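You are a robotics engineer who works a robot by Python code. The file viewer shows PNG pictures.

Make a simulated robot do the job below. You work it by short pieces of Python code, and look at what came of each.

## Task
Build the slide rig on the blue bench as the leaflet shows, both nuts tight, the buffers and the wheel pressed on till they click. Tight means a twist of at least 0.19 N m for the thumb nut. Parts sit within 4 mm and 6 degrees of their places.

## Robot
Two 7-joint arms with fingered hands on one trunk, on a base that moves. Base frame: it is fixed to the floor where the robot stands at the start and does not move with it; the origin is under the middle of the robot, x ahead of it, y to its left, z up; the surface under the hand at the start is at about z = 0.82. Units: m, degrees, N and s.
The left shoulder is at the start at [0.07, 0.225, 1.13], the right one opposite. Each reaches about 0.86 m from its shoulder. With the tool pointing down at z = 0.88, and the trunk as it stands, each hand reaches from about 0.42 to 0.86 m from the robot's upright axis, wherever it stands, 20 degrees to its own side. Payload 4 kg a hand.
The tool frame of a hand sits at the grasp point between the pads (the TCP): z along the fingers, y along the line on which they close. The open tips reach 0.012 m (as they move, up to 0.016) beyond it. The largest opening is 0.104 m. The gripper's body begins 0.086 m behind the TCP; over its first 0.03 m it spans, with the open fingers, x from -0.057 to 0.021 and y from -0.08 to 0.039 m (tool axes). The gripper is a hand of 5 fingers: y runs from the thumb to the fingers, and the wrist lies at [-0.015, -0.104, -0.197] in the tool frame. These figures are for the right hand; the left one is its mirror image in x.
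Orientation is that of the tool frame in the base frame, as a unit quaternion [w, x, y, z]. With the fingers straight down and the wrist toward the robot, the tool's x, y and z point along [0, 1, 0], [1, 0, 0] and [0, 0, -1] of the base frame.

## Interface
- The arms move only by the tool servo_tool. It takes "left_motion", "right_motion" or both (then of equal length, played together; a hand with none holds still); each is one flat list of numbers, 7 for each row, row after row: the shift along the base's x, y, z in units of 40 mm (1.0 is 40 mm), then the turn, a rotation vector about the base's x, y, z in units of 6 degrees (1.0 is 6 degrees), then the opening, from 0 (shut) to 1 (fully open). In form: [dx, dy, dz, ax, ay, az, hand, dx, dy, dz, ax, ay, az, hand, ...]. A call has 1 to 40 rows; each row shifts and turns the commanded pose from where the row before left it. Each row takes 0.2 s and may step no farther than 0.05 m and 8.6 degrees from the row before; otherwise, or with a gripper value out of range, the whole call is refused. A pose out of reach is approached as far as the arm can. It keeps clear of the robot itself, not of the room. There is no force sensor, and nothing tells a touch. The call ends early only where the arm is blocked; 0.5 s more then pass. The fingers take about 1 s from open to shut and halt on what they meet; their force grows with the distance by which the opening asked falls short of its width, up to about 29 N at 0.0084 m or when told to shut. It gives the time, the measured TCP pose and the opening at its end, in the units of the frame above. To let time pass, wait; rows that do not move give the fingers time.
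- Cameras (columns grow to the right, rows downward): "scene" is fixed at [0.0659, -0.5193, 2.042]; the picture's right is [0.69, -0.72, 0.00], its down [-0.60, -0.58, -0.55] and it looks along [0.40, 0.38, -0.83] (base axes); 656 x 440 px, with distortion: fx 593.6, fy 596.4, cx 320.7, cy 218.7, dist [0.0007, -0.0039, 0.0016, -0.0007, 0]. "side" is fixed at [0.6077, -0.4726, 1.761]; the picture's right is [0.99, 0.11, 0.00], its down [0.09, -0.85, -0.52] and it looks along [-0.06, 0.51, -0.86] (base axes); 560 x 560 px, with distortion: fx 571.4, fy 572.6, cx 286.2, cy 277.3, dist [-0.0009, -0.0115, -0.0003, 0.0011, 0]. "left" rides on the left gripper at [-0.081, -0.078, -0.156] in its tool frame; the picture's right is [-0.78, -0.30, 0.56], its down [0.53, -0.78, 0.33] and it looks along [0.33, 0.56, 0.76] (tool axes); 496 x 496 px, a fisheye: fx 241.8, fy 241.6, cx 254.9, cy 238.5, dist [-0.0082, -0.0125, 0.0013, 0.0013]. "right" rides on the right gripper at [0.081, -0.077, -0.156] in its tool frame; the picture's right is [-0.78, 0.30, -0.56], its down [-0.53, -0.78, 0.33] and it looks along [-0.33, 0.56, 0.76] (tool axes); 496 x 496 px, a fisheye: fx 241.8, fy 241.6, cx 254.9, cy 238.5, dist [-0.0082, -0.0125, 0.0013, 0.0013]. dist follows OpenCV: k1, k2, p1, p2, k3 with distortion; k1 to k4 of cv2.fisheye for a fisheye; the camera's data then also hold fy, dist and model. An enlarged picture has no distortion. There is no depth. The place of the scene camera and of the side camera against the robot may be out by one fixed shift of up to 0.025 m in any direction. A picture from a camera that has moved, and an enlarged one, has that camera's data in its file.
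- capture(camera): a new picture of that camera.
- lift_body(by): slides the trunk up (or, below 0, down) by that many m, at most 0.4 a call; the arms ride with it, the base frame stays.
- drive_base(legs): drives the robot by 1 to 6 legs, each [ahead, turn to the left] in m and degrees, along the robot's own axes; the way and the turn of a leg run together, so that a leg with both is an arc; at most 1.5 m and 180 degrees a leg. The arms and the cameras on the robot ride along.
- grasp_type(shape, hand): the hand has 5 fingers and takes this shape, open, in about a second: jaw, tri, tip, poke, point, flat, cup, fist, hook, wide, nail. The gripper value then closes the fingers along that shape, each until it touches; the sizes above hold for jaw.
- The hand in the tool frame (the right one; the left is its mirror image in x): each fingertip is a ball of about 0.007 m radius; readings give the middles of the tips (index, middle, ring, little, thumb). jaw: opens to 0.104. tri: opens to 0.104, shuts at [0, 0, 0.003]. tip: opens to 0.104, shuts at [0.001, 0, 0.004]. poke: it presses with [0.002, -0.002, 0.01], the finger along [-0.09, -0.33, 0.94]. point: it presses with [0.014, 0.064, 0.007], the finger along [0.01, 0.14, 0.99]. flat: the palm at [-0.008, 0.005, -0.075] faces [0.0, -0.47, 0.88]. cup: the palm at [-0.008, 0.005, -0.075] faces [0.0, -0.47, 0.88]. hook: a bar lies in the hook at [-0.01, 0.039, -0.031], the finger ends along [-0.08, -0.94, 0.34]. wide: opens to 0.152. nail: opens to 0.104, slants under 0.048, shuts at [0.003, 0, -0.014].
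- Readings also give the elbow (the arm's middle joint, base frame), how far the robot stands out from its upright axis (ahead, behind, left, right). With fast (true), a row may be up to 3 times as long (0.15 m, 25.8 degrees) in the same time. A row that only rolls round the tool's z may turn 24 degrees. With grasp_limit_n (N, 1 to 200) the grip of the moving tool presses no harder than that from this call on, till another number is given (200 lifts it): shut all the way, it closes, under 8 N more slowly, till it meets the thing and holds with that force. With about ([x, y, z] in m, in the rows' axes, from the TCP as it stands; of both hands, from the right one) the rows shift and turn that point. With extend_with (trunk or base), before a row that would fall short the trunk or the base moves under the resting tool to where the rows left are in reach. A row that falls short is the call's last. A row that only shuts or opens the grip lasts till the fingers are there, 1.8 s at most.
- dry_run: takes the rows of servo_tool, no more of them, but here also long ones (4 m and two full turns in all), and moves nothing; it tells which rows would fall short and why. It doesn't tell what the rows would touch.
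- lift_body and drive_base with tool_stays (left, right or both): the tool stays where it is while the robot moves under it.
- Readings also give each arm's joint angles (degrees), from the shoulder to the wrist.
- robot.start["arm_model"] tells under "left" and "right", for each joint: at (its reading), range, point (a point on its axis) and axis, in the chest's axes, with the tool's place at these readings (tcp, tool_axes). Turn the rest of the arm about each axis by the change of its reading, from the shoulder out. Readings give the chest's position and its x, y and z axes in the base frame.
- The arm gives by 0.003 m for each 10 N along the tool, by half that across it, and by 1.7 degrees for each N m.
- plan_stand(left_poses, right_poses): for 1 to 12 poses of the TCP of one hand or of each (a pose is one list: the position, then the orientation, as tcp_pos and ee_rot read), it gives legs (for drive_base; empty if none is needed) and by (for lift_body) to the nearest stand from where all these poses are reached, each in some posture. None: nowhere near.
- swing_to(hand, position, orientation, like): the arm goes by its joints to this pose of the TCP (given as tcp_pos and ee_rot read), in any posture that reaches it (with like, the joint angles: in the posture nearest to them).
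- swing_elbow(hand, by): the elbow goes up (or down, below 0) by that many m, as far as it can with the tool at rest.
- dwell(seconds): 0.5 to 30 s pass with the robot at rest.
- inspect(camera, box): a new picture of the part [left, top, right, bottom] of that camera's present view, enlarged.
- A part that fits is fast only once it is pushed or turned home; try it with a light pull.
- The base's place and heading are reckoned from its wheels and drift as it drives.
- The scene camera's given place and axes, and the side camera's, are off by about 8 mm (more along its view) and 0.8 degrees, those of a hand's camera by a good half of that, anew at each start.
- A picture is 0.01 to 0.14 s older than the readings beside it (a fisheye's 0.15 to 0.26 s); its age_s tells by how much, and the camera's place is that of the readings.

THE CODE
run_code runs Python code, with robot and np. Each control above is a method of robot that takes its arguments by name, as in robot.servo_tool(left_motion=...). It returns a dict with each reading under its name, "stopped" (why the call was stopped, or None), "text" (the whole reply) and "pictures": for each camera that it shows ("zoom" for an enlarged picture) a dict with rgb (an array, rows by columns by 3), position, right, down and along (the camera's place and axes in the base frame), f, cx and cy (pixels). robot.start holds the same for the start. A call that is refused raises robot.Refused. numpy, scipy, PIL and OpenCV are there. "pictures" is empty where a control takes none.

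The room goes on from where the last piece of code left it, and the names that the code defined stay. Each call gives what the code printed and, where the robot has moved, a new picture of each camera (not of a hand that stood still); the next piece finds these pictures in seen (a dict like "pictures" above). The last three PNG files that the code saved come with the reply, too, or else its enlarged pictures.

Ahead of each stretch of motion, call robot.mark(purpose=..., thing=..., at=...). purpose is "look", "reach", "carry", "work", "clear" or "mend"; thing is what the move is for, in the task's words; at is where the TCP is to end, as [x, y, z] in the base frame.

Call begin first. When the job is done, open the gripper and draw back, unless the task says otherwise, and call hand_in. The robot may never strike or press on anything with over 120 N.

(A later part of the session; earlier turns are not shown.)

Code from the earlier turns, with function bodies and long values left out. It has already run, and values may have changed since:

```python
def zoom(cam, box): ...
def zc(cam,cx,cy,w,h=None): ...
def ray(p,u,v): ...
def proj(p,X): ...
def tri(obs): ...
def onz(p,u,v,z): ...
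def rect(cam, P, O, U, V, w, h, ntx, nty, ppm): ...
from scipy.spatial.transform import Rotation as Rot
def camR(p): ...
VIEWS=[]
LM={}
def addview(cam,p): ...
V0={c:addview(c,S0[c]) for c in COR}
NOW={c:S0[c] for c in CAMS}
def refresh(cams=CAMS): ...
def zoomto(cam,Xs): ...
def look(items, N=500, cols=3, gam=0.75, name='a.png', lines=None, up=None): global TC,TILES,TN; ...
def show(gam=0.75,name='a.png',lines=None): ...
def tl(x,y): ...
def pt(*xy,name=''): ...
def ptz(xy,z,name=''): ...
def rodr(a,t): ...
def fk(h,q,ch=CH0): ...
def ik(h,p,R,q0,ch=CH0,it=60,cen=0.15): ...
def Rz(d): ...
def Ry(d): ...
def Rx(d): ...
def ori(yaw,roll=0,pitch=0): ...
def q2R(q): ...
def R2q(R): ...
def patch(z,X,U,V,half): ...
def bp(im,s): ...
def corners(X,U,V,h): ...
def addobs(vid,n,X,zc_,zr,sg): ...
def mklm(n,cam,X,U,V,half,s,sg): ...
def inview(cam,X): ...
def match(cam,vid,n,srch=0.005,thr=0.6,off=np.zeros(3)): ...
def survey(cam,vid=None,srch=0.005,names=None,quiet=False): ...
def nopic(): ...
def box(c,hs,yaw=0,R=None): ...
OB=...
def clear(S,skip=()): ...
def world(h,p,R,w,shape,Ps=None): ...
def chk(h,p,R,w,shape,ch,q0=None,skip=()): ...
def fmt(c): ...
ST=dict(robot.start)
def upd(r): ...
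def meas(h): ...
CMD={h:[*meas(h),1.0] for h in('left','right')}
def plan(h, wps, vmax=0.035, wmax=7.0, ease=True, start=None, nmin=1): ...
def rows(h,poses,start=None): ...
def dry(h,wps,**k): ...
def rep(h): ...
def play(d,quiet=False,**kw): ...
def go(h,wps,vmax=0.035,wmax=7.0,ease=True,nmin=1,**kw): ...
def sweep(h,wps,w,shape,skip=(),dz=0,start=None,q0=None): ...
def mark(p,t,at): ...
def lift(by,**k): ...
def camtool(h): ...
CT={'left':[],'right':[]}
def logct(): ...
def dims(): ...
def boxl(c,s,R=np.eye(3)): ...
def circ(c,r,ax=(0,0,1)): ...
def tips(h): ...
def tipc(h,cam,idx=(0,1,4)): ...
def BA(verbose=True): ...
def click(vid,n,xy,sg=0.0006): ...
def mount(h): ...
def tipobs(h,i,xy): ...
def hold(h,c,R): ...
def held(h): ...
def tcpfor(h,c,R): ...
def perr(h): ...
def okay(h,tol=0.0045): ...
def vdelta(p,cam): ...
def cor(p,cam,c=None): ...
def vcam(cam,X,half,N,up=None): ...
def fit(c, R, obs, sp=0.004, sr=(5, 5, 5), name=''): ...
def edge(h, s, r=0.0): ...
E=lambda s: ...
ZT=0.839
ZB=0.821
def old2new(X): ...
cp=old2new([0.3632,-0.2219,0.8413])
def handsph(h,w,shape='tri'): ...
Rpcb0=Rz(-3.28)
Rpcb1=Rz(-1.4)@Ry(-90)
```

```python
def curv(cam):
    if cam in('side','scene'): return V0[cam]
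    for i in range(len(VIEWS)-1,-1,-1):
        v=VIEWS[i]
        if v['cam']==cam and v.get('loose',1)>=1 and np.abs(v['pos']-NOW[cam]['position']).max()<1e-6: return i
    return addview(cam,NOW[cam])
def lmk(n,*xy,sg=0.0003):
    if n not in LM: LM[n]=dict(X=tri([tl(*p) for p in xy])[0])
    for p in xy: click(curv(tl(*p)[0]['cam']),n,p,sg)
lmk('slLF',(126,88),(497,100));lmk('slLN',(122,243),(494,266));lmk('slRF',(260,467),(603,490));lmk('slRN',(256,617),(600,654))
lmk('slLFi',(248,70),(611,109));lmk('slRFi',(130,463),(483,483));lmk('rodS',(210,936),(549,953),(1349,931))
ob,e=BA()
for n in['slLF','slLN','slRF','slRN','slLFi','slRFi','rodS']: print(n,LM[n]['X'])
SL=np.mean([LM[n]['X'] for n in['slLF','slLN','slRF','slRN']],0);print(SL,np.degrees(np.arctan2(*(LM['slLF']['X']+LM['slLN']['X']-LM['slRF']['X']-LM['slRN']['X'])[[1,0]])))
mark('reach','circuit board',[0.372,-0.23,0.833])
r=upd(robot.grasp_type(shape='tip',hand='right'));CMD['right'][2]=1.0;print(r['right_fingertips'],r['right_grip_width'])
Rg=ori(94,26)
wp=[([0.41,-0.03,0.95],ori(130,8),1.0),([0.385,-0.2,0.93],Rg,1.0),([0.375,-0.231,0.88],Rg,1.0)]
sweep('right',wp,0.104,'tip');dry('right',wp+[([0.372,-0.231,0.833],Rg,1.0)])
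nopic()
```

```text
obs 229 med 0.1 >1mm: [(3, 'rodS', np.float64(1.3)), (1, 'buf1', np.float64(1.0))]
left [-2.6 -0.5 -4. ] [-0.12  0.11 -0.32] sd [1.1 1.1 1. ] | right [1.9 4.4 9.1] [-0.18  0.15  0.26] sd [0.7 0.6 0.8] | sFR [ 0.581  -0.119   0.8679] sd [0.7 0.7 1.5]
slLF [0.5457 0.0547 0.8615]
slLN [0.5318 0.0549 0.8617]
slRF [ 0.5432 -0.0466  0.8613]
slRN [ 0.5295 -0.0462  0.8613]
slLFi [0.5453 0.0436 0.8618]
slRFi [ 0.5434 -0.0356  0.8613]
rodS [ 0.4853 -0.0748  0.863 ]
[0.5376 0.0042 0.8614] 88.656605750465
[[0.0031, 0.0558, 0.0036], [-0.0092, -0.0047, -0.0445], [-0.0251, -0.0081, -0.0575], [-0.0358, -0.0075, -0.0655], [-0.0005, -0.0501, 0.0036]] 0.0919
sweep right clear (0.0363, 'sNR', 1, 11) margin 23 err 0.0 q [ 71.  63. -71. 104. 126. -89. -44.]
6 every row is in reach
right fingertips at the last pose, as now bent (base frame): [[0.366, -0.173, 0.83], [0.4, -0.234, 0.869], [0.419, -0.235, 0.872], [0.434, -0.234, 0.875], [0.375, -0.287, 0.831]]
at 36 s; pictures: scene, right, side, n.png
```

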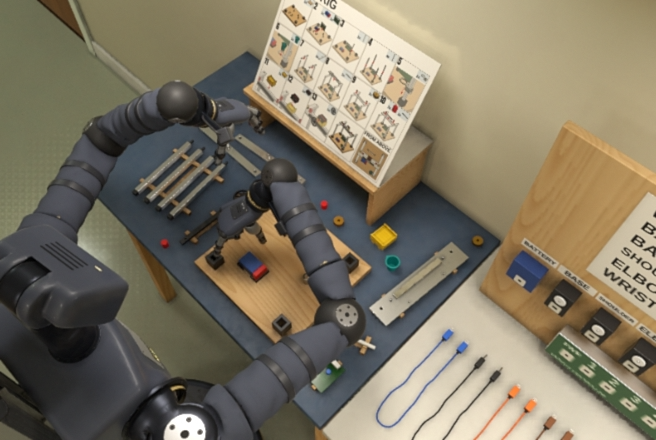

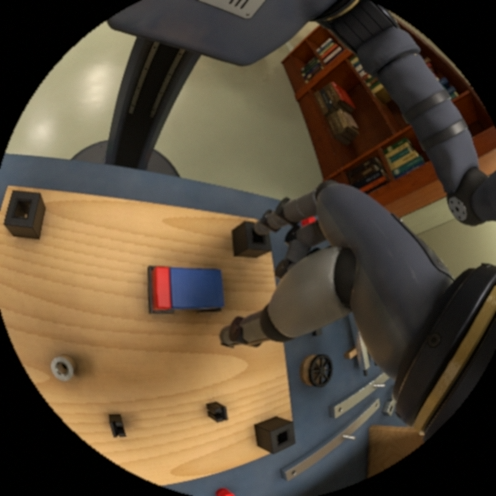

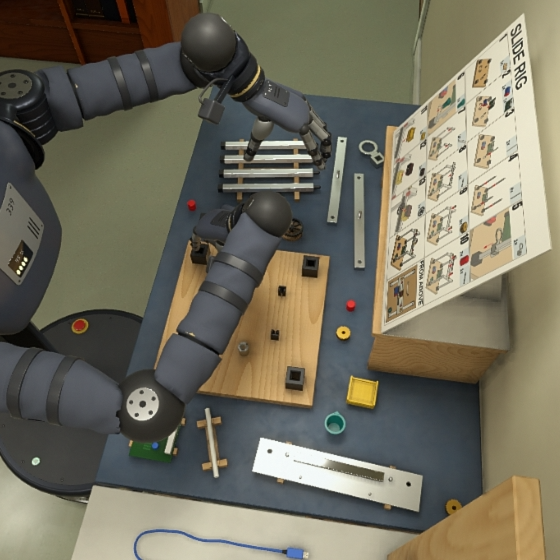

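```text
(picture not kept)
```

```python
wp[-1]=([0.374,-0.231,0.865],Rg,1.0)
go('right',wp)
refresh();logct();print(ST['right_fingertips'],tips('right'))
survey('right',quiet=True);ob,e=BA()
look([(c,[0.385,-0.23,0.84],0.075) for c in ['right','side','scene']],N=520,lines=boxl(cp-[0,0,0.0008],[0.0905,0.070,0.0016],Rz(86.72)))
```

```text
t=38.8 right tcp [ 0.3736 -0.232   0.8656] err mm [-0.4 -1.   0.6] rot [-0.1 -0.2 -0.2] w 0.0991 q [ 72  64 -75 104 126 -87 -46] chest z 1.0773
[[-0.0003, 0.0577, 0.0018], [-0.0088, -0.0044, -0.0467], [-0.0252, -0.0065, -0.0556], [-0.0367, -0.0085, -0.0613], [0.0009, -0.0583, 0.0021]] [[ 0.3693 -0.1745  0.8638]
 [ 0.4021 -0.2345  0.9038]
 [ 0.4208 -0.2353  0.9047]
 [ 0.4337 -0.2365  0.9048]
 [ 0.3757 -0.2903  0.8642]]
right 16 matched 1 
obs 230 med 0.1 >1mm: [(3, 'rodS', np.float64(1.3)), (1, 'buf1', np.float64(1.0))]
left [-2.7 -0.1 -3.9] [-0.13  0.13 -0.38] sd [1.1 1.1 1. ] | right [1.6 4.4 9.1] [-0.14  0.22  0.2 ] sd [0.7 0.6 0.7] | sFR [ 0.581  -0.119   0.8676] sd [0.7 0.7 1.5]
at 39 s; pictures: scene, right, side, a.png
```

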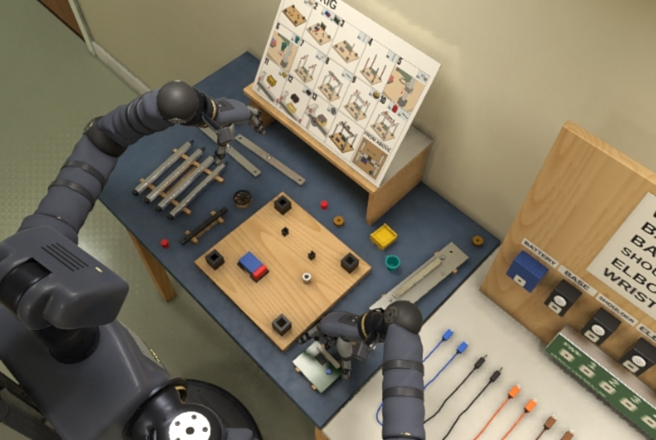

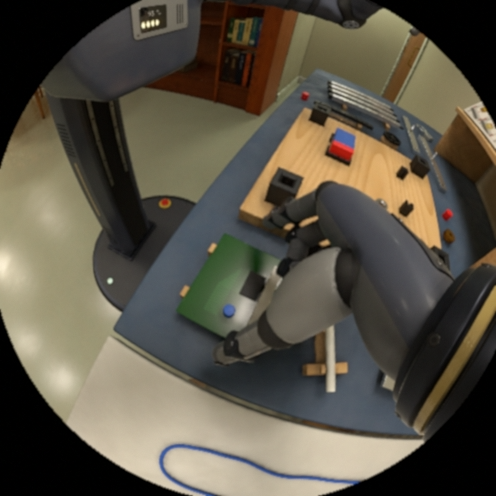

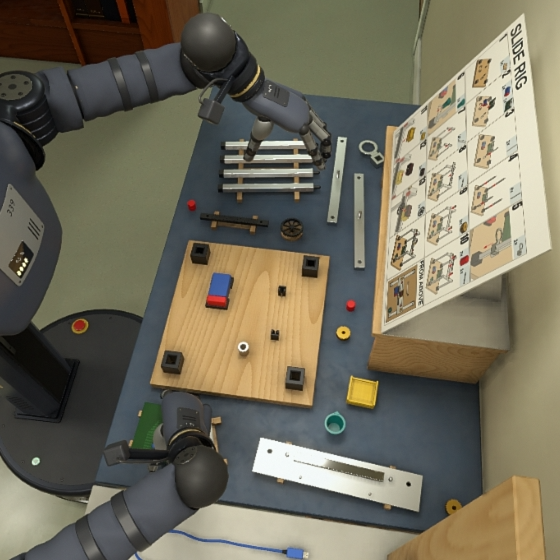

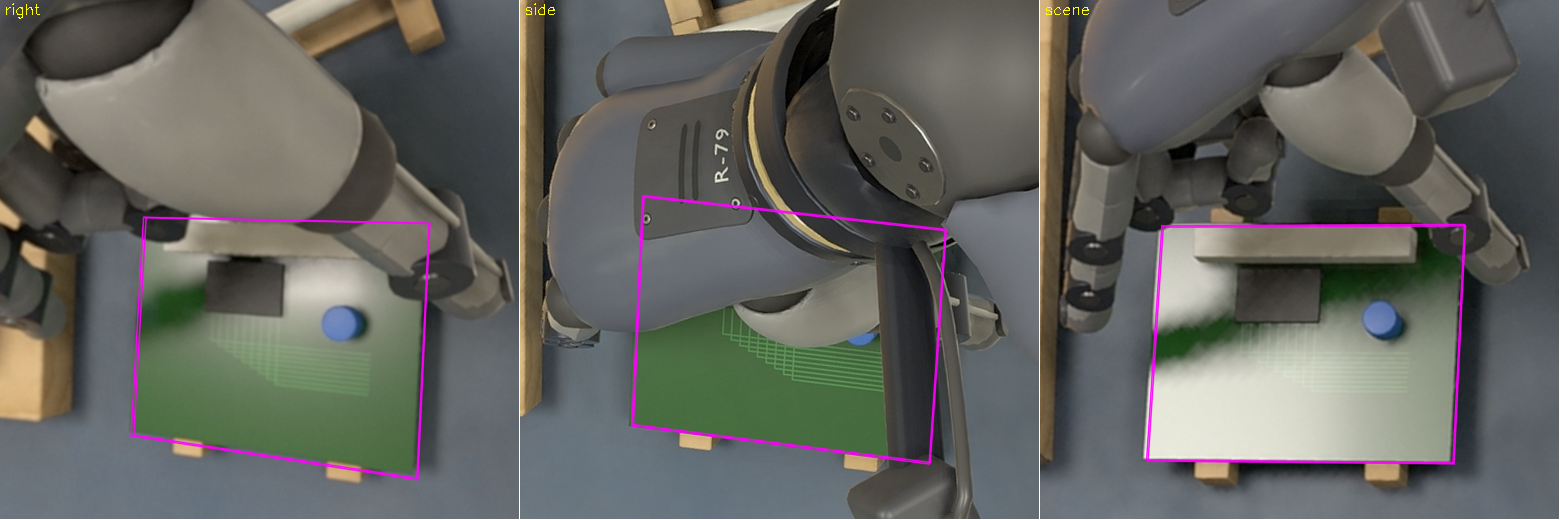

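```python
cp=np.array([0.3623,-0.2291,0.8317])
pg=np.array([0.372,-0.2297,0.8325]);mark('reach','circuit board',pg)
go('right',[(pg+[0,0,0.015],Rg,1.0),(pg,Rg,1.0)],vmax=0.01);okay('right',0.0035)
refresh(['right','scene'])
look([(c,[0.375,-0.23,0.835],0.07) for c in ['right','scene']],N=600,lines=boxl(cp,[0.0905,0.070,0.0016],Rz(86.72)))
```

```text
t=40.0 right tcp [ 0.372  -0.2302  0.8326] err mm [ 0.  -0.5  0.1] rot [-0.1 -0.2 -0.2] w 0.0991 q [ 69  63 -76 104 124 -84 -49] chest z 1.0773
at 40 s; pictures: scene, right, side, a.png
```

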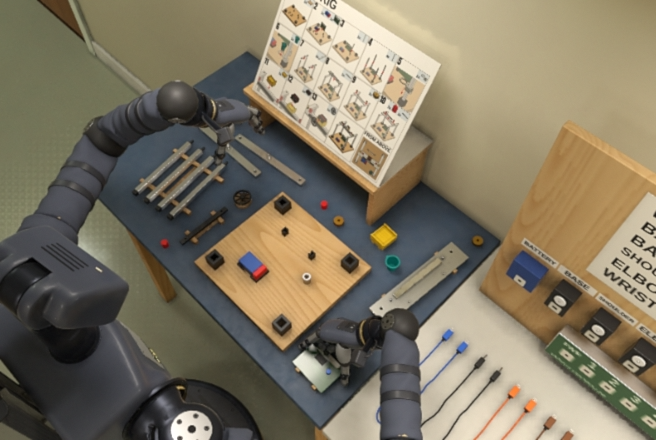

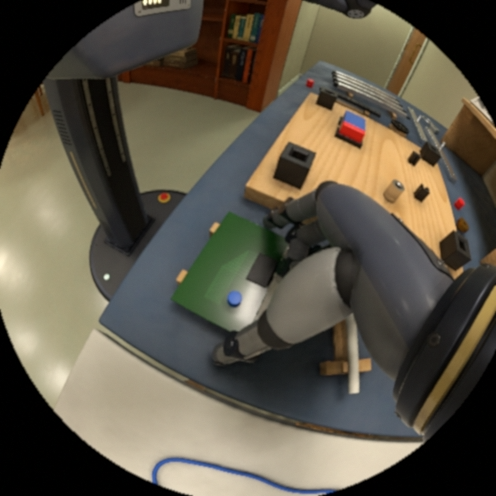

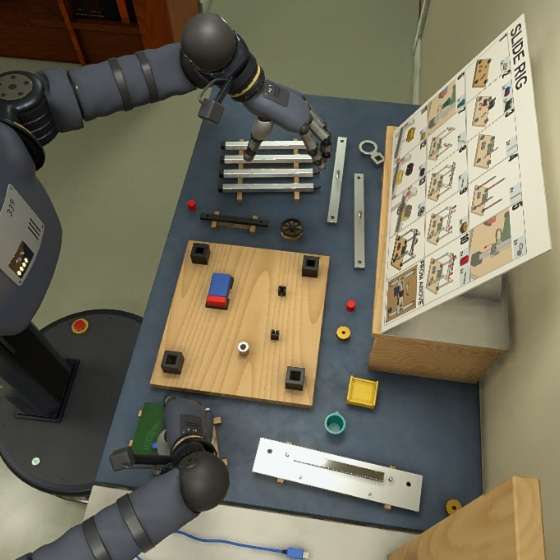

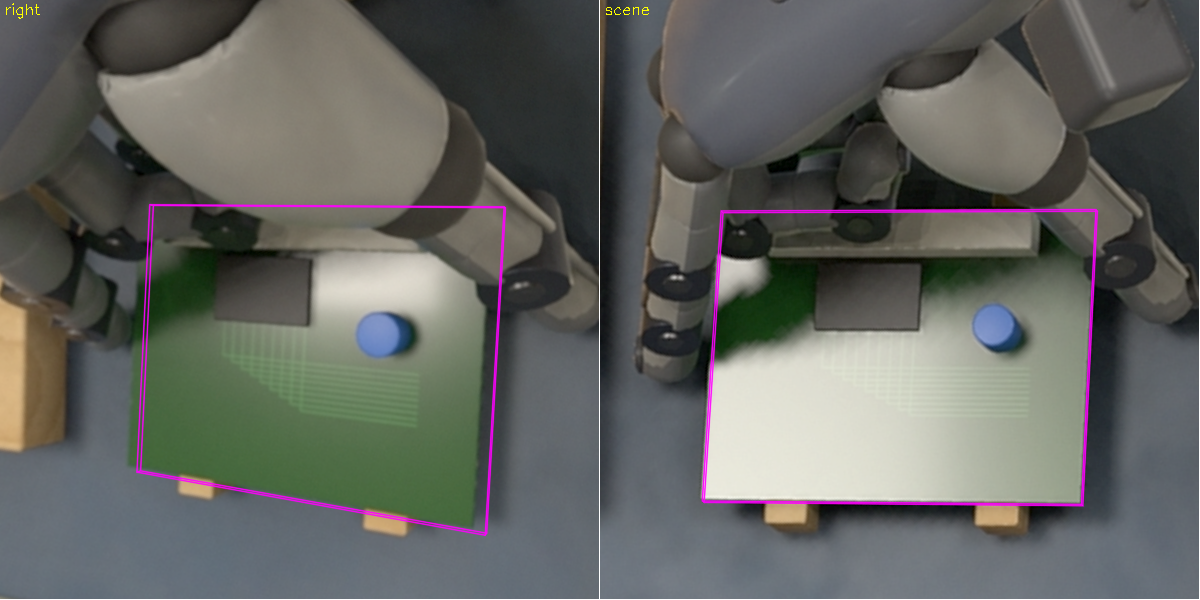

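```python
T=tips('right');print(T[[0,4]]);logct();print(CT['right'][-1][0],mount('right')[0])
look([('scene',T[0],0.025),('scene',T[4],0.025),('side',T[4],0.025),('right',T[0],0.025),('right',T[4],0.025),('right',LM['sNR']['X'],0.025)],N=400,lines=tipc('right','scene',[0,4])+boxl(cp,[0.0905,0.070,0.0016],Rz(86.72))+boxl(LM['sNR']['X']-[0,0,0.014],[0.03,0.03,0.028],Rz(-1.47)))
```

```text
[[ 0.3677 -0.1727  0.8308]
 [ 0.3741 -0.2885  0.8312]]
[ 0.0807 -0.0763 -0.1554] [ 0.0816 -0.0771 -0.1562]
at 40 s; pictures: a.png
```

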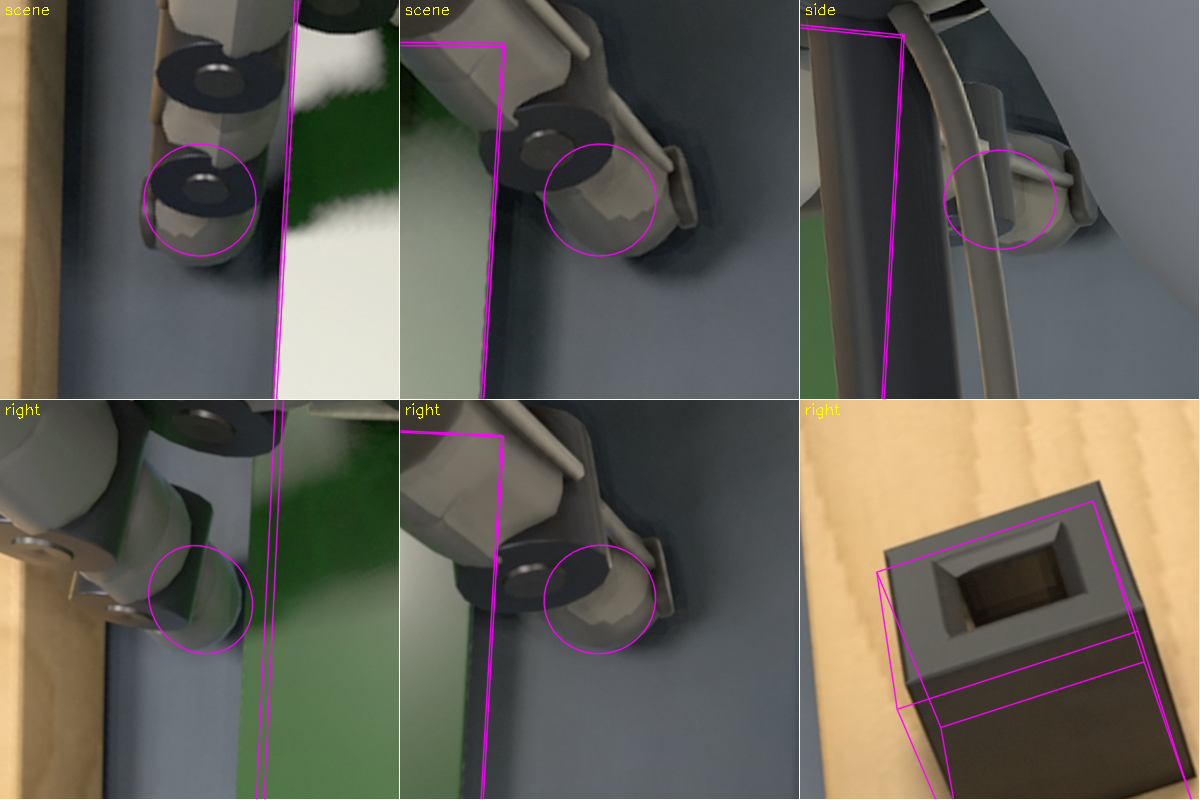

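```python
pg=pg+[0,0.001,0]
go('right',[(pg,None,0.76)],grasp_limit_n=16,nmin=3);go('right',[(pg,None,0.76)],nmin=2);print(ST['right_fingertips'])
hold('right',cp,Rz(-3.28))
mark('carry','circuit board',[0.537,0.005,0.885])
go('right',[(pg+[0,0,0.03],None,None)],vmax=0.01)
refresh(['right','scene','side']);c,R=held('right');print(ST['right_fingertips'])
look([(cm,c,0.07) for cm in ['right','scene','side']],N=500,lines=boxl(c,[0.070,0.0905,0.0016],R))
```

```text
t=41.3 right tcp [ 0.3717 -0.228   0.8318] err mm [-0.3  0.7 -0.7] rot [-0.1 -0.2 -0.2] w 0.0936 q [ 69  63 -76 104 124 -84 -48] chest z 1.0773
t=42.1 right tcp [ 0.3718 -0.2282  0.8316] err mm [-0.2  0.5 -0.9] rot [-0.2 -0.2 -0.2] w 0.0926 q [ 69  63 -76 104 124 -84 -48] chest z 1.0773
[[-0.0002, 0.05, 0.0053], [-0.009, -0.002, -0.0591], [-0.0259, -0.0047, -0.0649], [-0.0369, -0.0062, -0.0701], [0.0011, -0.051, 0.0037]]
t=43.4 right tcp [ 0.3714 -0.228   0.8624] err mm [-0.6  0.7 -0.1] rot [-0.1 -0.2 -0.2] w 0.0926 q [ 72  64 -76 105 126 -86 -46] chest z 1.0782
[[-0.0002, 0.05, 0.0053], [-0.0091, -0.0022, -0.0586], [-0.0255, -0.0038, -0.066], [-0.0372, -0.0042, -0.071], [-0.0002, -0.0512, 0.003]]
at 43 s; pictures: scene, right, side, a.png
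```

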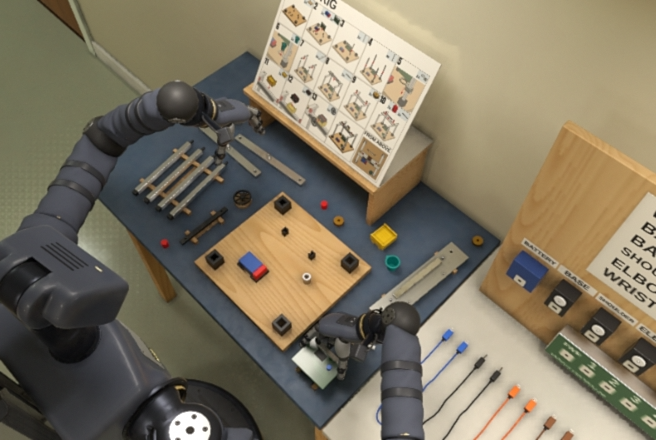

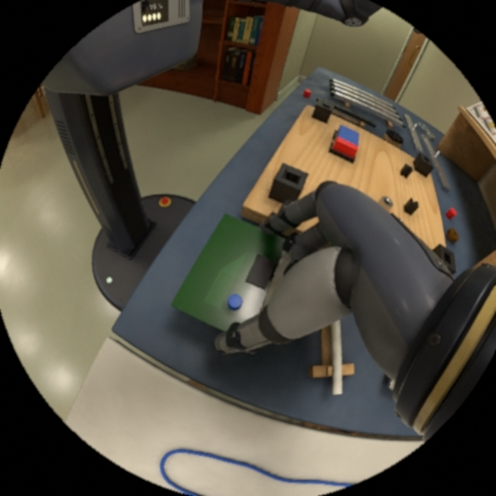

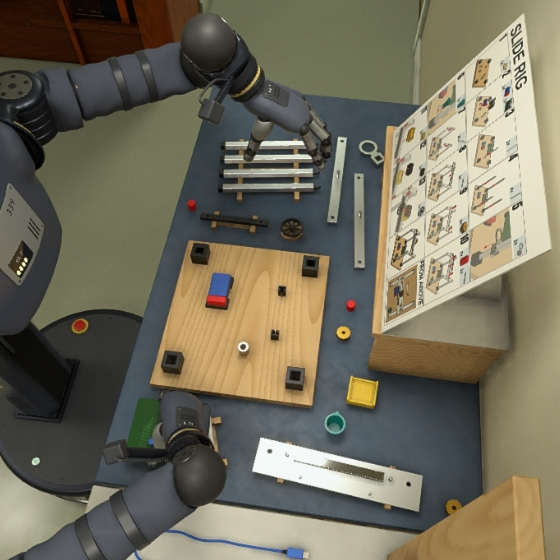

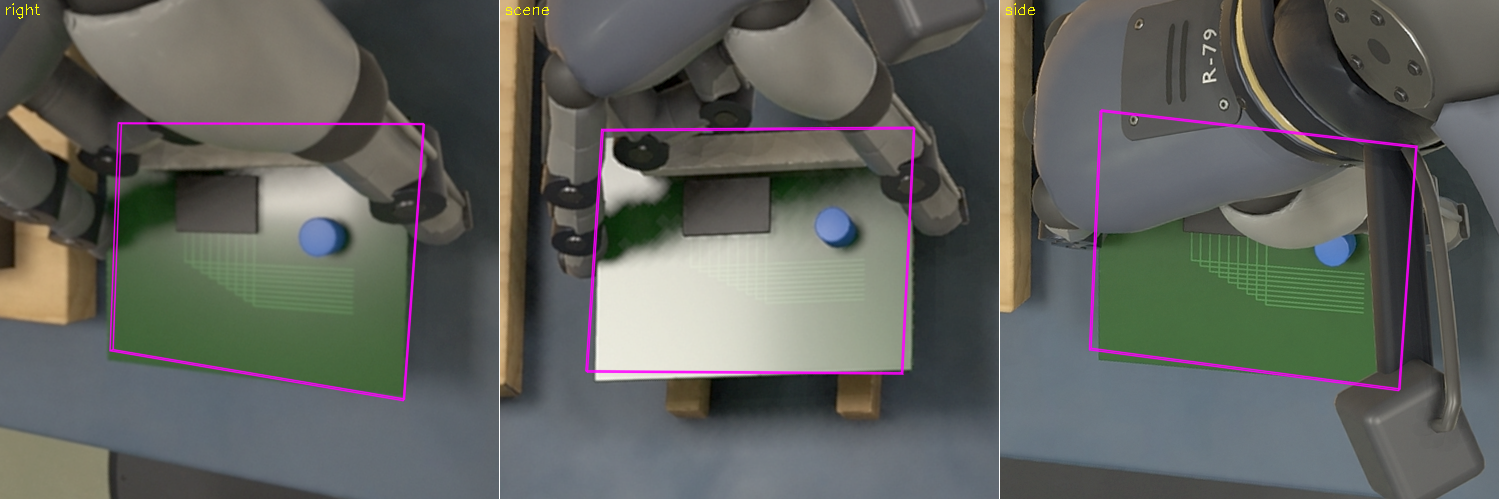

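```python
hp=(0.035,0.0452,0.0008)
c1,R1=fit(c,R,[((596,380),(-.035,.0452,.0008)),((912,368),(-.035,-.0452,.0008)),((1099,359),(-.035,.0452,.0008)),((1100,245),*edge(hp,'x++')),((1370,382),*edge(hp,'-y+')),((605,150),*edge(hp,'x++'))],sp=0.002,sr=(1,1,4))
hold('right',c1,R1)
Rslot=Rz(-1.4)@Ry(-90)
p1,Rt=tcpfor('right',[SL[0],SL[1],0.908],Rslot);p2,_=tcpfor('right',[SL[0],SL[1],ZT+0.0355],Rslot)
mid=Rot.from_rotvec(0.55*Rot.from_matrix(Rt@CMD['right'][1].T).as_rotvec()).as_matrix()@CMD['right'][1]
wp=[([0.38,-0.22,0.91],None,None),([0.45,-0.11,0.965],mid,None),(p1+[-0.01,-0.01,0.03],Rt,None),(p1,Rt,None)]
print(p1,p2);sweep('right',wp+[(p2,Rt,None)],0.09,'tip');dry('right',wp+[(p2,Rt,None)])
go('right',wp,vmax=0.03,wmax=6.5)
refresh();logct();survey('right',quiet=True);survey('left',quiet=True);ob,e=BA();c,R=held('right')
print(VIEWS[curv('right')]['R']@VIEWS[curv('right')]['d'][:3]*1000)
look([(cm,c-[0,0,0.015],0.065) for cm in ['right','left','side','scene']],N=600,cols=2,lines=boxl(c,np.array(hp)*2,R))
```

```text
fit [ 0.3616 -0.2307  0.8603] shift [-0.7 -1.6 -1.4] rot [0.1 1.3 2.4] sd [0.2 0.2 0.7] [0.5 0.8 0.2] res [ 0.2 -0.1  0.  -0.1 -0.  -0.   0.2 -0.2 -0.1 -0.3  0.2  0.6]
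[0.5352 0.0064 0.9184] [0.5352 0.0064 0.8849]
sweep right clear (0.0068, 'sNR', 27, 13) margin 13 err 0.0 q [ 63.  34. -79. 124.  12. -58. -15.]
8 every row is in reach
right fingertips at the last pose, as now bent (base frame): [[0.541, 0.056, 0.878], [0.485, 0.009, 0.918], [0.485, 0.008, 0.935], [0.486, 0.008, 0.948], [0.537, -0.045, 0.887]]
t=47.7 right tcp [0.5328 0.0055 0.9195] err mm [-2.4 -0.9  1.1] rot [-0.1  0.  -0.2] w 0.0924 q [ 72  34 -83 126  17 -60 -11] chest z 1.0797
right 17 matched 9 
left 18 matched 16 
obs 255 med 0.1 >1mm: [(3, 'rodS', np.float64(1.3)), (1, 'buf1', np.float64(1.0))]
left [-3.   0.2 -3.9] [-0.08  0.16 -0.35] sd [1.  1.  0.9] | right [1.2 4.5 8.9] [-0.13  0.31  0.21] sd [0.6 0.5 0.5] | sFR [ 0.581  -0.119   0.8678] sd [0.7 0.6 1.3]
[ 0.1835 -0.6064 -0.4256]
at 48 s; pictures: scene, right, side, a.png
```

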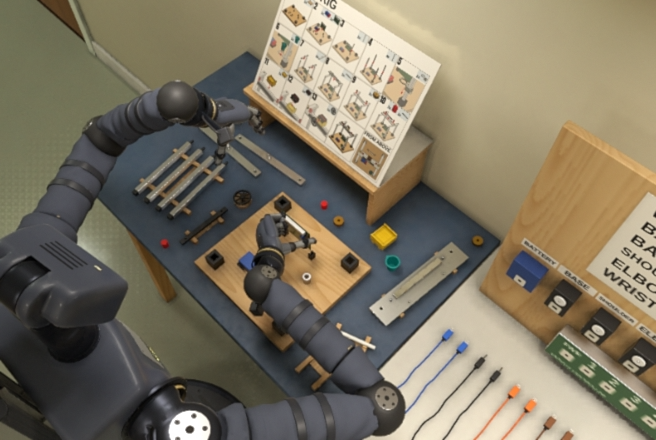

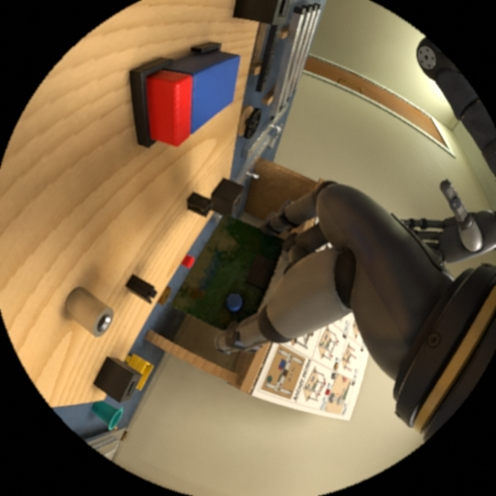

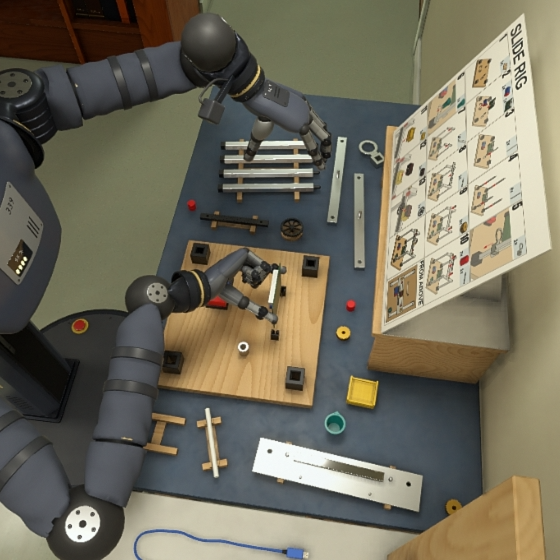

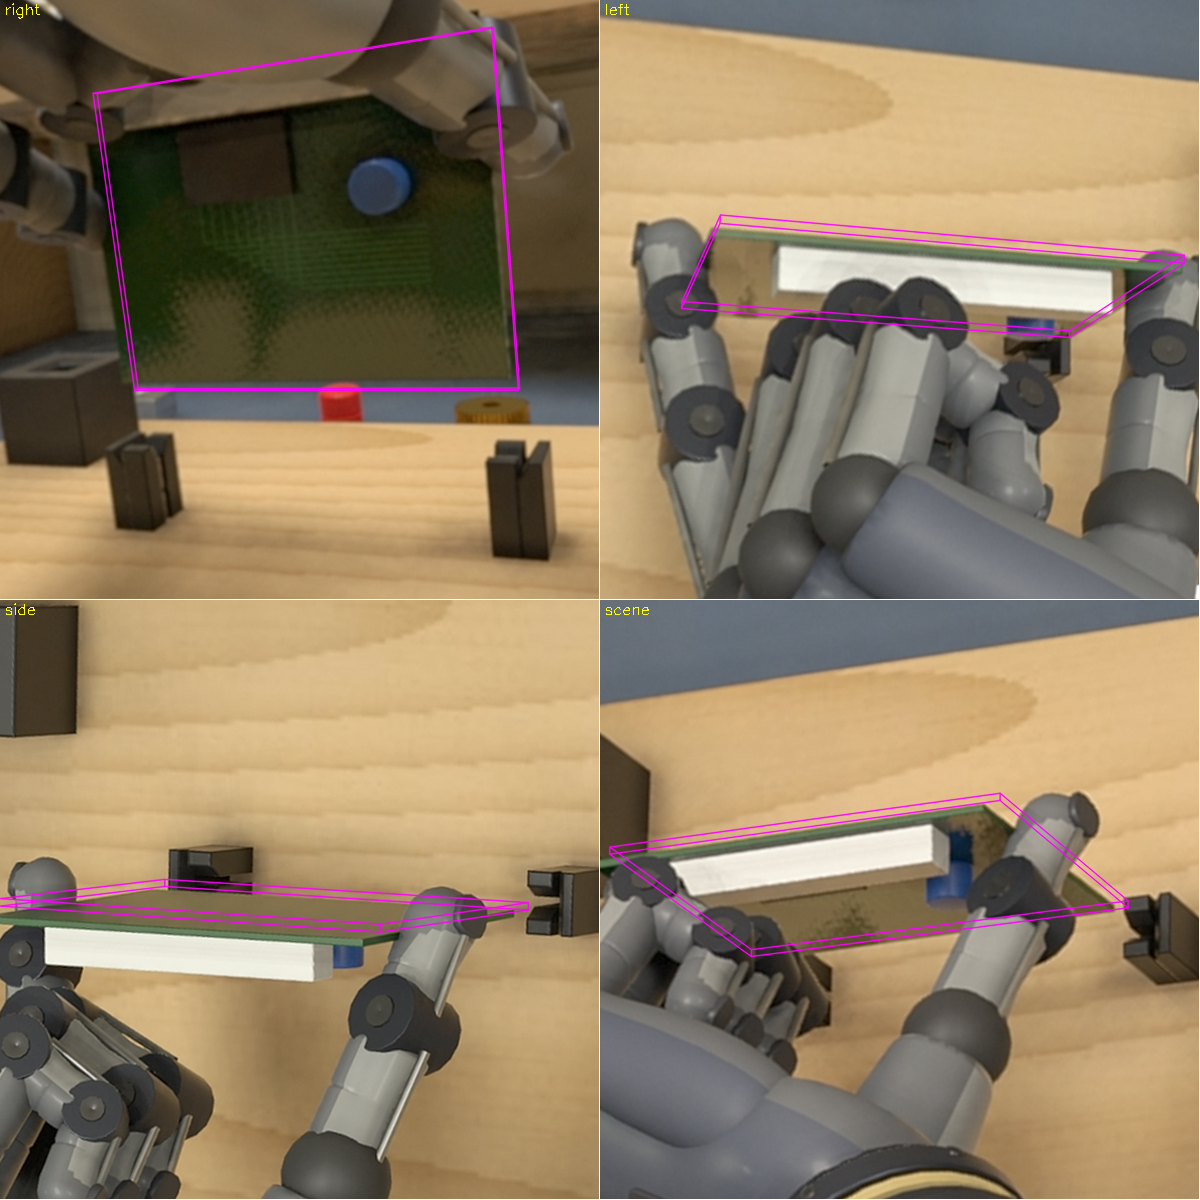

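```python
A,B_=0.035,0.045
c1,R1=fit(c,R,[((124,384),(-A,B_,0)),((512,380),(-A,-B_,0)),((92,160),(-A,B_,0),(A,B_,0)),((497,200),(-A,-B_,0),(A,-B_,0)),((712,233),(A,B_,0)),((1177,272),(A,-B_,0)),((363,942),(A,-B_,0)),((514,914),(-A,-B_,0)),((984,808),(A,-B_,0)),((1115,908),(-A,-B_,0))])
hold('right',c1,R1);SL=np.mean([LM[n]['X'] for n in['slLF','slLN','slRF','slRN']],0);print(SL)
p1,Rt=tcpfor('right',[SL[0],SL[1],SL[2]+0.0365],Rslot);p2,_=tcpfor('right',[SL[0],SL[1],ZT+0.0355],Rslot)
sweep('right',[(p1,Rt,None),(p2,Rt,None)],0.09,'tip')
go('right',[(p1,Rt,None)],vmax=0.004,wmax=1)
refresh();c,R=held('right')
look([(cm,X,0.014) for X in(SL+[0,0.045,0],SL-[0,0.045,0]) for cm in ['right','side','left']],N=400,cols=3,gam=0.6)
```

```text
fit [0.535  0.0059 0.9102] shift [-2.5  1.7  2.2] rot [-0.5 -1.1  0.2] sd [0.2 0.1 0.2] [0.2 0.2 0.2] res [ 0.3 -0.4 -0.  -0.   0.7  0.3  0.4  0.8 -0.   0.2 -0.   0.4 -0.4  0.2 -0.2 -0.3 -0.1 -0.  -0.4 -0.2  0.1 -0.3 -0.1 -0.1 -0.3 -0.2]
[0.5375 0.0043 0.8613]
sweep right clear (0.0061, 'sNR', 27, 1) margin 19 err 0.0 q [ 64.  34. -81. 124.  13. -57. -13.]
t=49.2 right tcp [0.536  0.0061 0.9065] err mm [-1.8  1.4  0.6] rot [ 0.3 -0.1  0. ] w 0.0924 q [ 70  34 -83 125  16 -58 -10] chest z 1.0797
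at 49 s; pictures: scene, right, side, a.png
```

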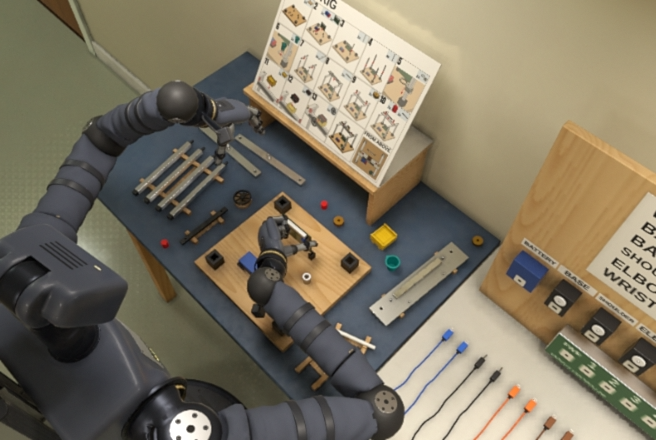

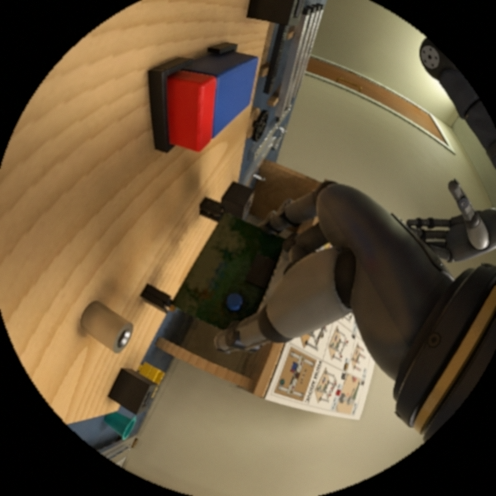

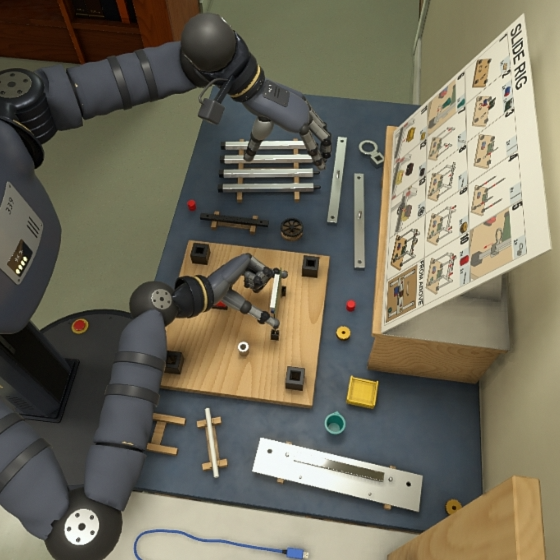

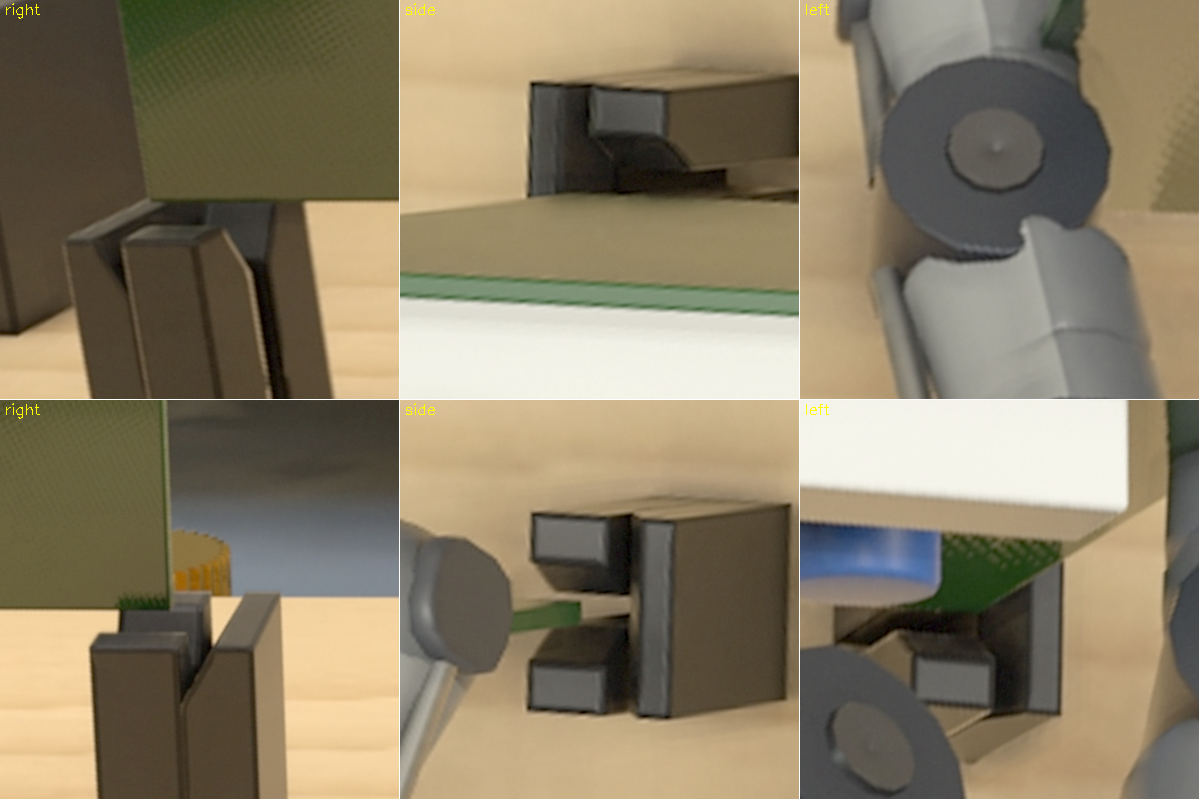

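```python
d=np.array([0,-0.0014,0]);p1=p1+d;p2=p2+d;mark('carry','circuit board',p2)
go('right',[(p1-[0,0,0.001],None,None),(p1-[0,0,0.011],None,None)],vmax=0.003,ease=False);okay('right',0.004)
go('right',[(p2,None,None)],vmax=0.004,ease=False)
refresh();c,R=held('right')
look([(cm,c-[0,0,0.01],0.06) for cm in ['right','side','scene']],N=500,lines=boxl([SL[0],SL[1],ZT+0.0353],[0.07,0.09,0.0016],Rslot),gam=0.6)
```

```text
t=50.4 right tcp [0.5375 0.0034 0.8955] err mm [-0.3  0.1  0.6] rot [ 0.3 -0.1  0. ] w 0.0924 q [ 69  35 -83 125  14 -57 -10] chest z 1.0797
t=51.5 right tcp [0.5363 0.0047 0.8834] err mm [-1.5  1.4  0.8] rot [ 0.2 -0.2 -0. ] w 0.0918 q [ 67  35 -84 124  12 -56 -10] chest z 1.0798
at 52 s; pictures: scene, right, side, a.png
```

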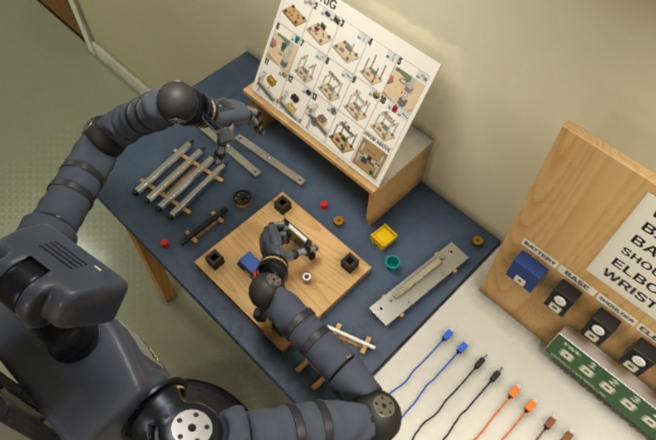

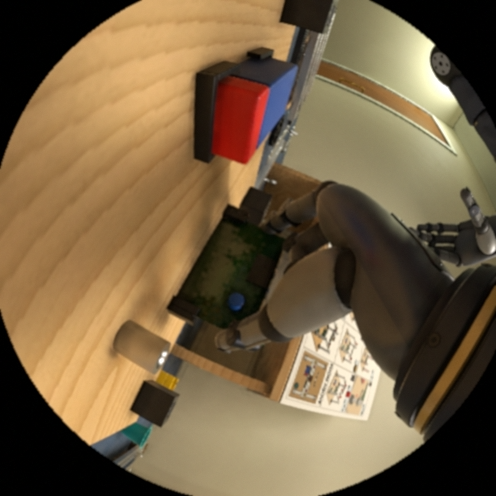

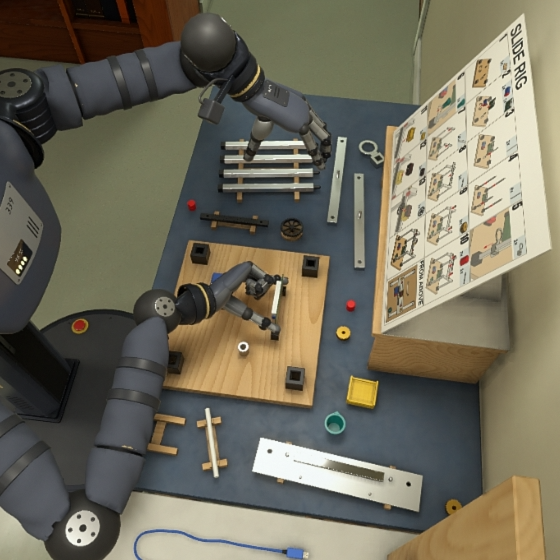

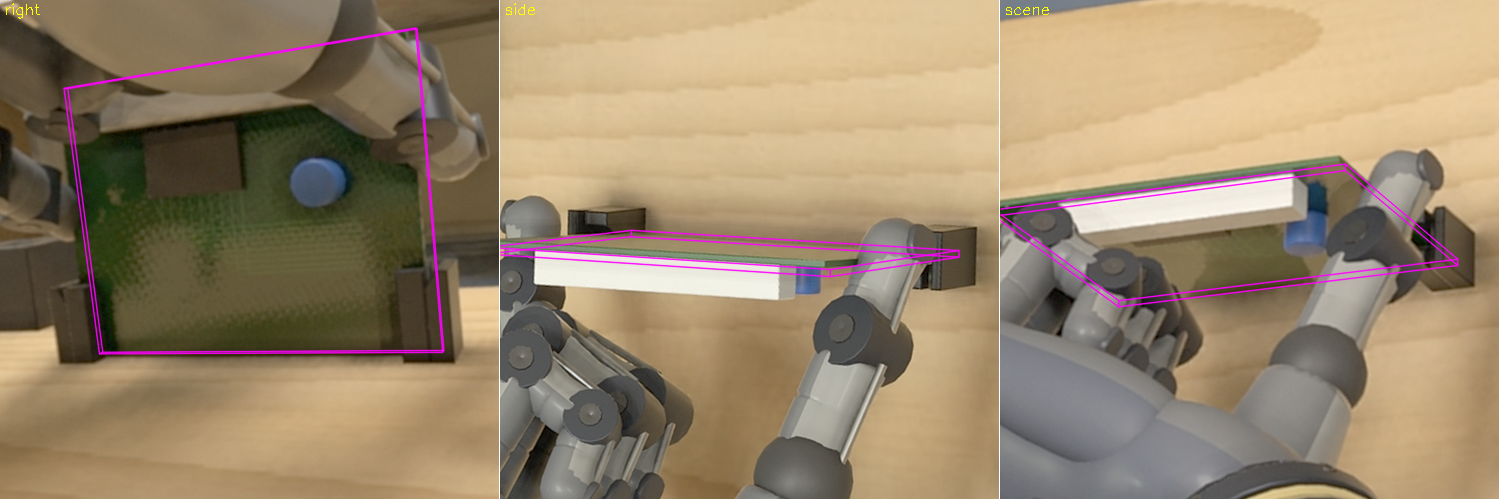

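```python
OB['pcb']=box([SL[0]-0.002,SL[1],ZT+0.035],[0.007,0.051,0.035],-1.4)
mark('clear','circuit board',p2+[-0.04,-0.01,0.04])
go('right',[(None,None,1.0)],grasp_limit_n=200,quiet=True)
go('right',[(p2+[-0.022,0,0.008],None,1.0),(p2+[-0.04,-0.015,0.05],None,1.0)],vmax=0.02)
cr=old2new([0.455,-0.2288,0.846]);ur=np.array([np.cos(np.radians(107.8)),np.sin(np.radians(107.8)),0]);Rg=ori(17.8,-15);pg=cr+0.014*ur+[0,0,0.0025]
mark('reach','white rod',pg)
r=upd(robot.grasp_type(shape='tri',hand='right'));CMD['right'][2]=1.0
wp=[([0.47,-0.12,0.97],None,0.8),(pg+[0,0.01,0.08],Rg,0.4),(pg+[0,0,0.03],Rg,0.3)]
wp[0]=(wp[0][0],Rot.from_rotvec(0.45*Rot.from_matrix(Rg@CMD['right'][1].T).as_rotvec()).as_matrix()@CMD['right'][1],0.8)
sweep('right',wp+[(pg,Rg,0.3)],0.04,'tri',skip=['bench','rodrest']);dry('right',wp+[(pg,Rg,0.3)])
nopic()
```

```text
t=58.4 right tcp [ 0.4974 -0.0124  0.9324] err mm [-0.4 -0.7 -0.2] rot [ 0.2 -0.2  0.1] w 0.0937 q [ 72  38 -81 135  19 -65  -9] chest z 1.0789
sweep right clear (0.0341, 'pcb', 0, 0) margin 2 err 0.0 q [ 78.  63. -87. 136.  42. -79.  55.]
7 every row is in reach
right fingertips at the last pose, as now bent (base frame): [[0.505, -0.198, 0.834], [0.509, -0.215, 0.838], [0.448, -0.235, 0.899], [0.45, -0.244, 0.909], [0.395, -0.242, 0.838]]
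at 60 s; pictures: scene, right, side, n.png
```

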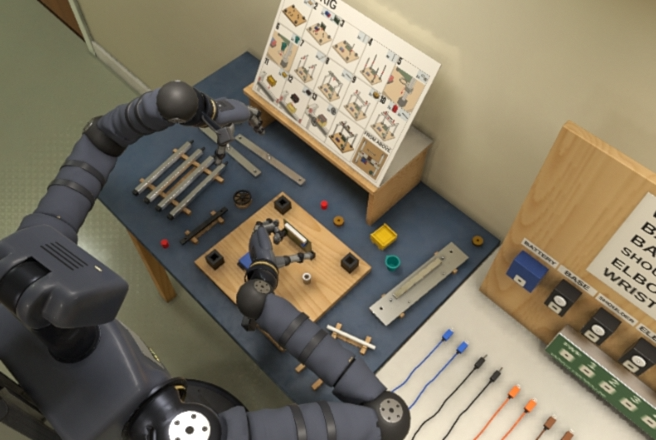

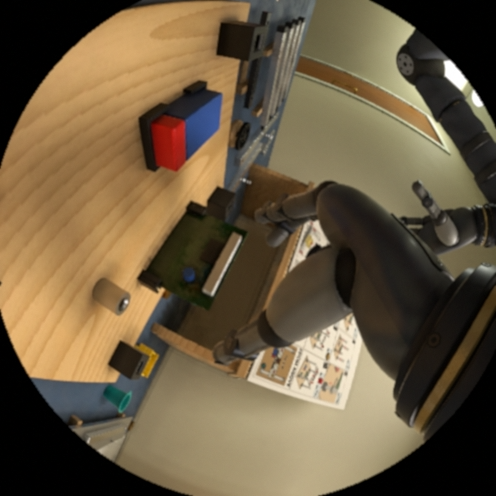

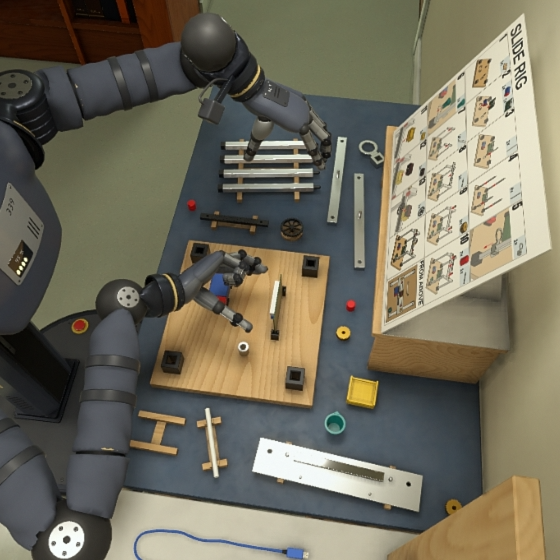

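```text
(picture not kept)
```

```python
wp[0]=([0.505,-0.13,0.975],wp[0][1],0.8);sweep('right',wp,0.04,'tri')
go('right',wp)
refresh();logct();survey('right',quiet=True);ob,e=BA();print(ST['right_fingertips'])
rodl=lambda c,u:circ(c+u*0.0565,0.004,u)+circ(c-u*0.0565,0.004,u)+[[c+u*0.0565,c-u*0.0565]]
look([(cm,cr,0.07) for cm in ['right','side','scene']]+[(cm,[SL[0],SL[1],0.87],0.06) for cm in['right','left','scene']],N=450,lines=rodl(cr,ur)+boxl([SL[0],SL[1],ZT+0.0353],[0.07,0.09,0.0016],Rslot))
```

```text
sweep right clear (0.0145, 'rodrest', 0, 10) margin 7 err 0.0 q [ 82.  64. -85. 137.  48. -81.  53.]
t=63.2 right tcp [ 0.4505 -0.2236  0.8699] err mm [-1.1 -0.1  0.3] rot [-0.  -0.1 -0.1] w 0.0313 q [ 60  60 -60 137  45 -90  45] chest z 1.0786
right 19 matched 3 
obs 258 med 0.1 >1mm: [(3, 'rodS', np.float64(1.2))]
left [-2.8  0.2 -3.7] [-0.04  0.15 -0.36] sd [1.  1.  0.9] | right [1.1 4.6 9. ] [-0.15  0.33  0.17] sd [0.6 0.4 0.5] | sFR [ 0.5811 -0.119   0.868 ] sd [0.6 0.6 1.3]
[[0.0102, 0.0213, 0.0047], [-0.0088, 0.0212, 0.004], [-0.0248, -0.0064, -0.0561], [-0.0359, -0.008, -0.0625], [0.0, -0.0218, 0.0037]]
at 63 s; pictures: scene, right, side, a.png
```

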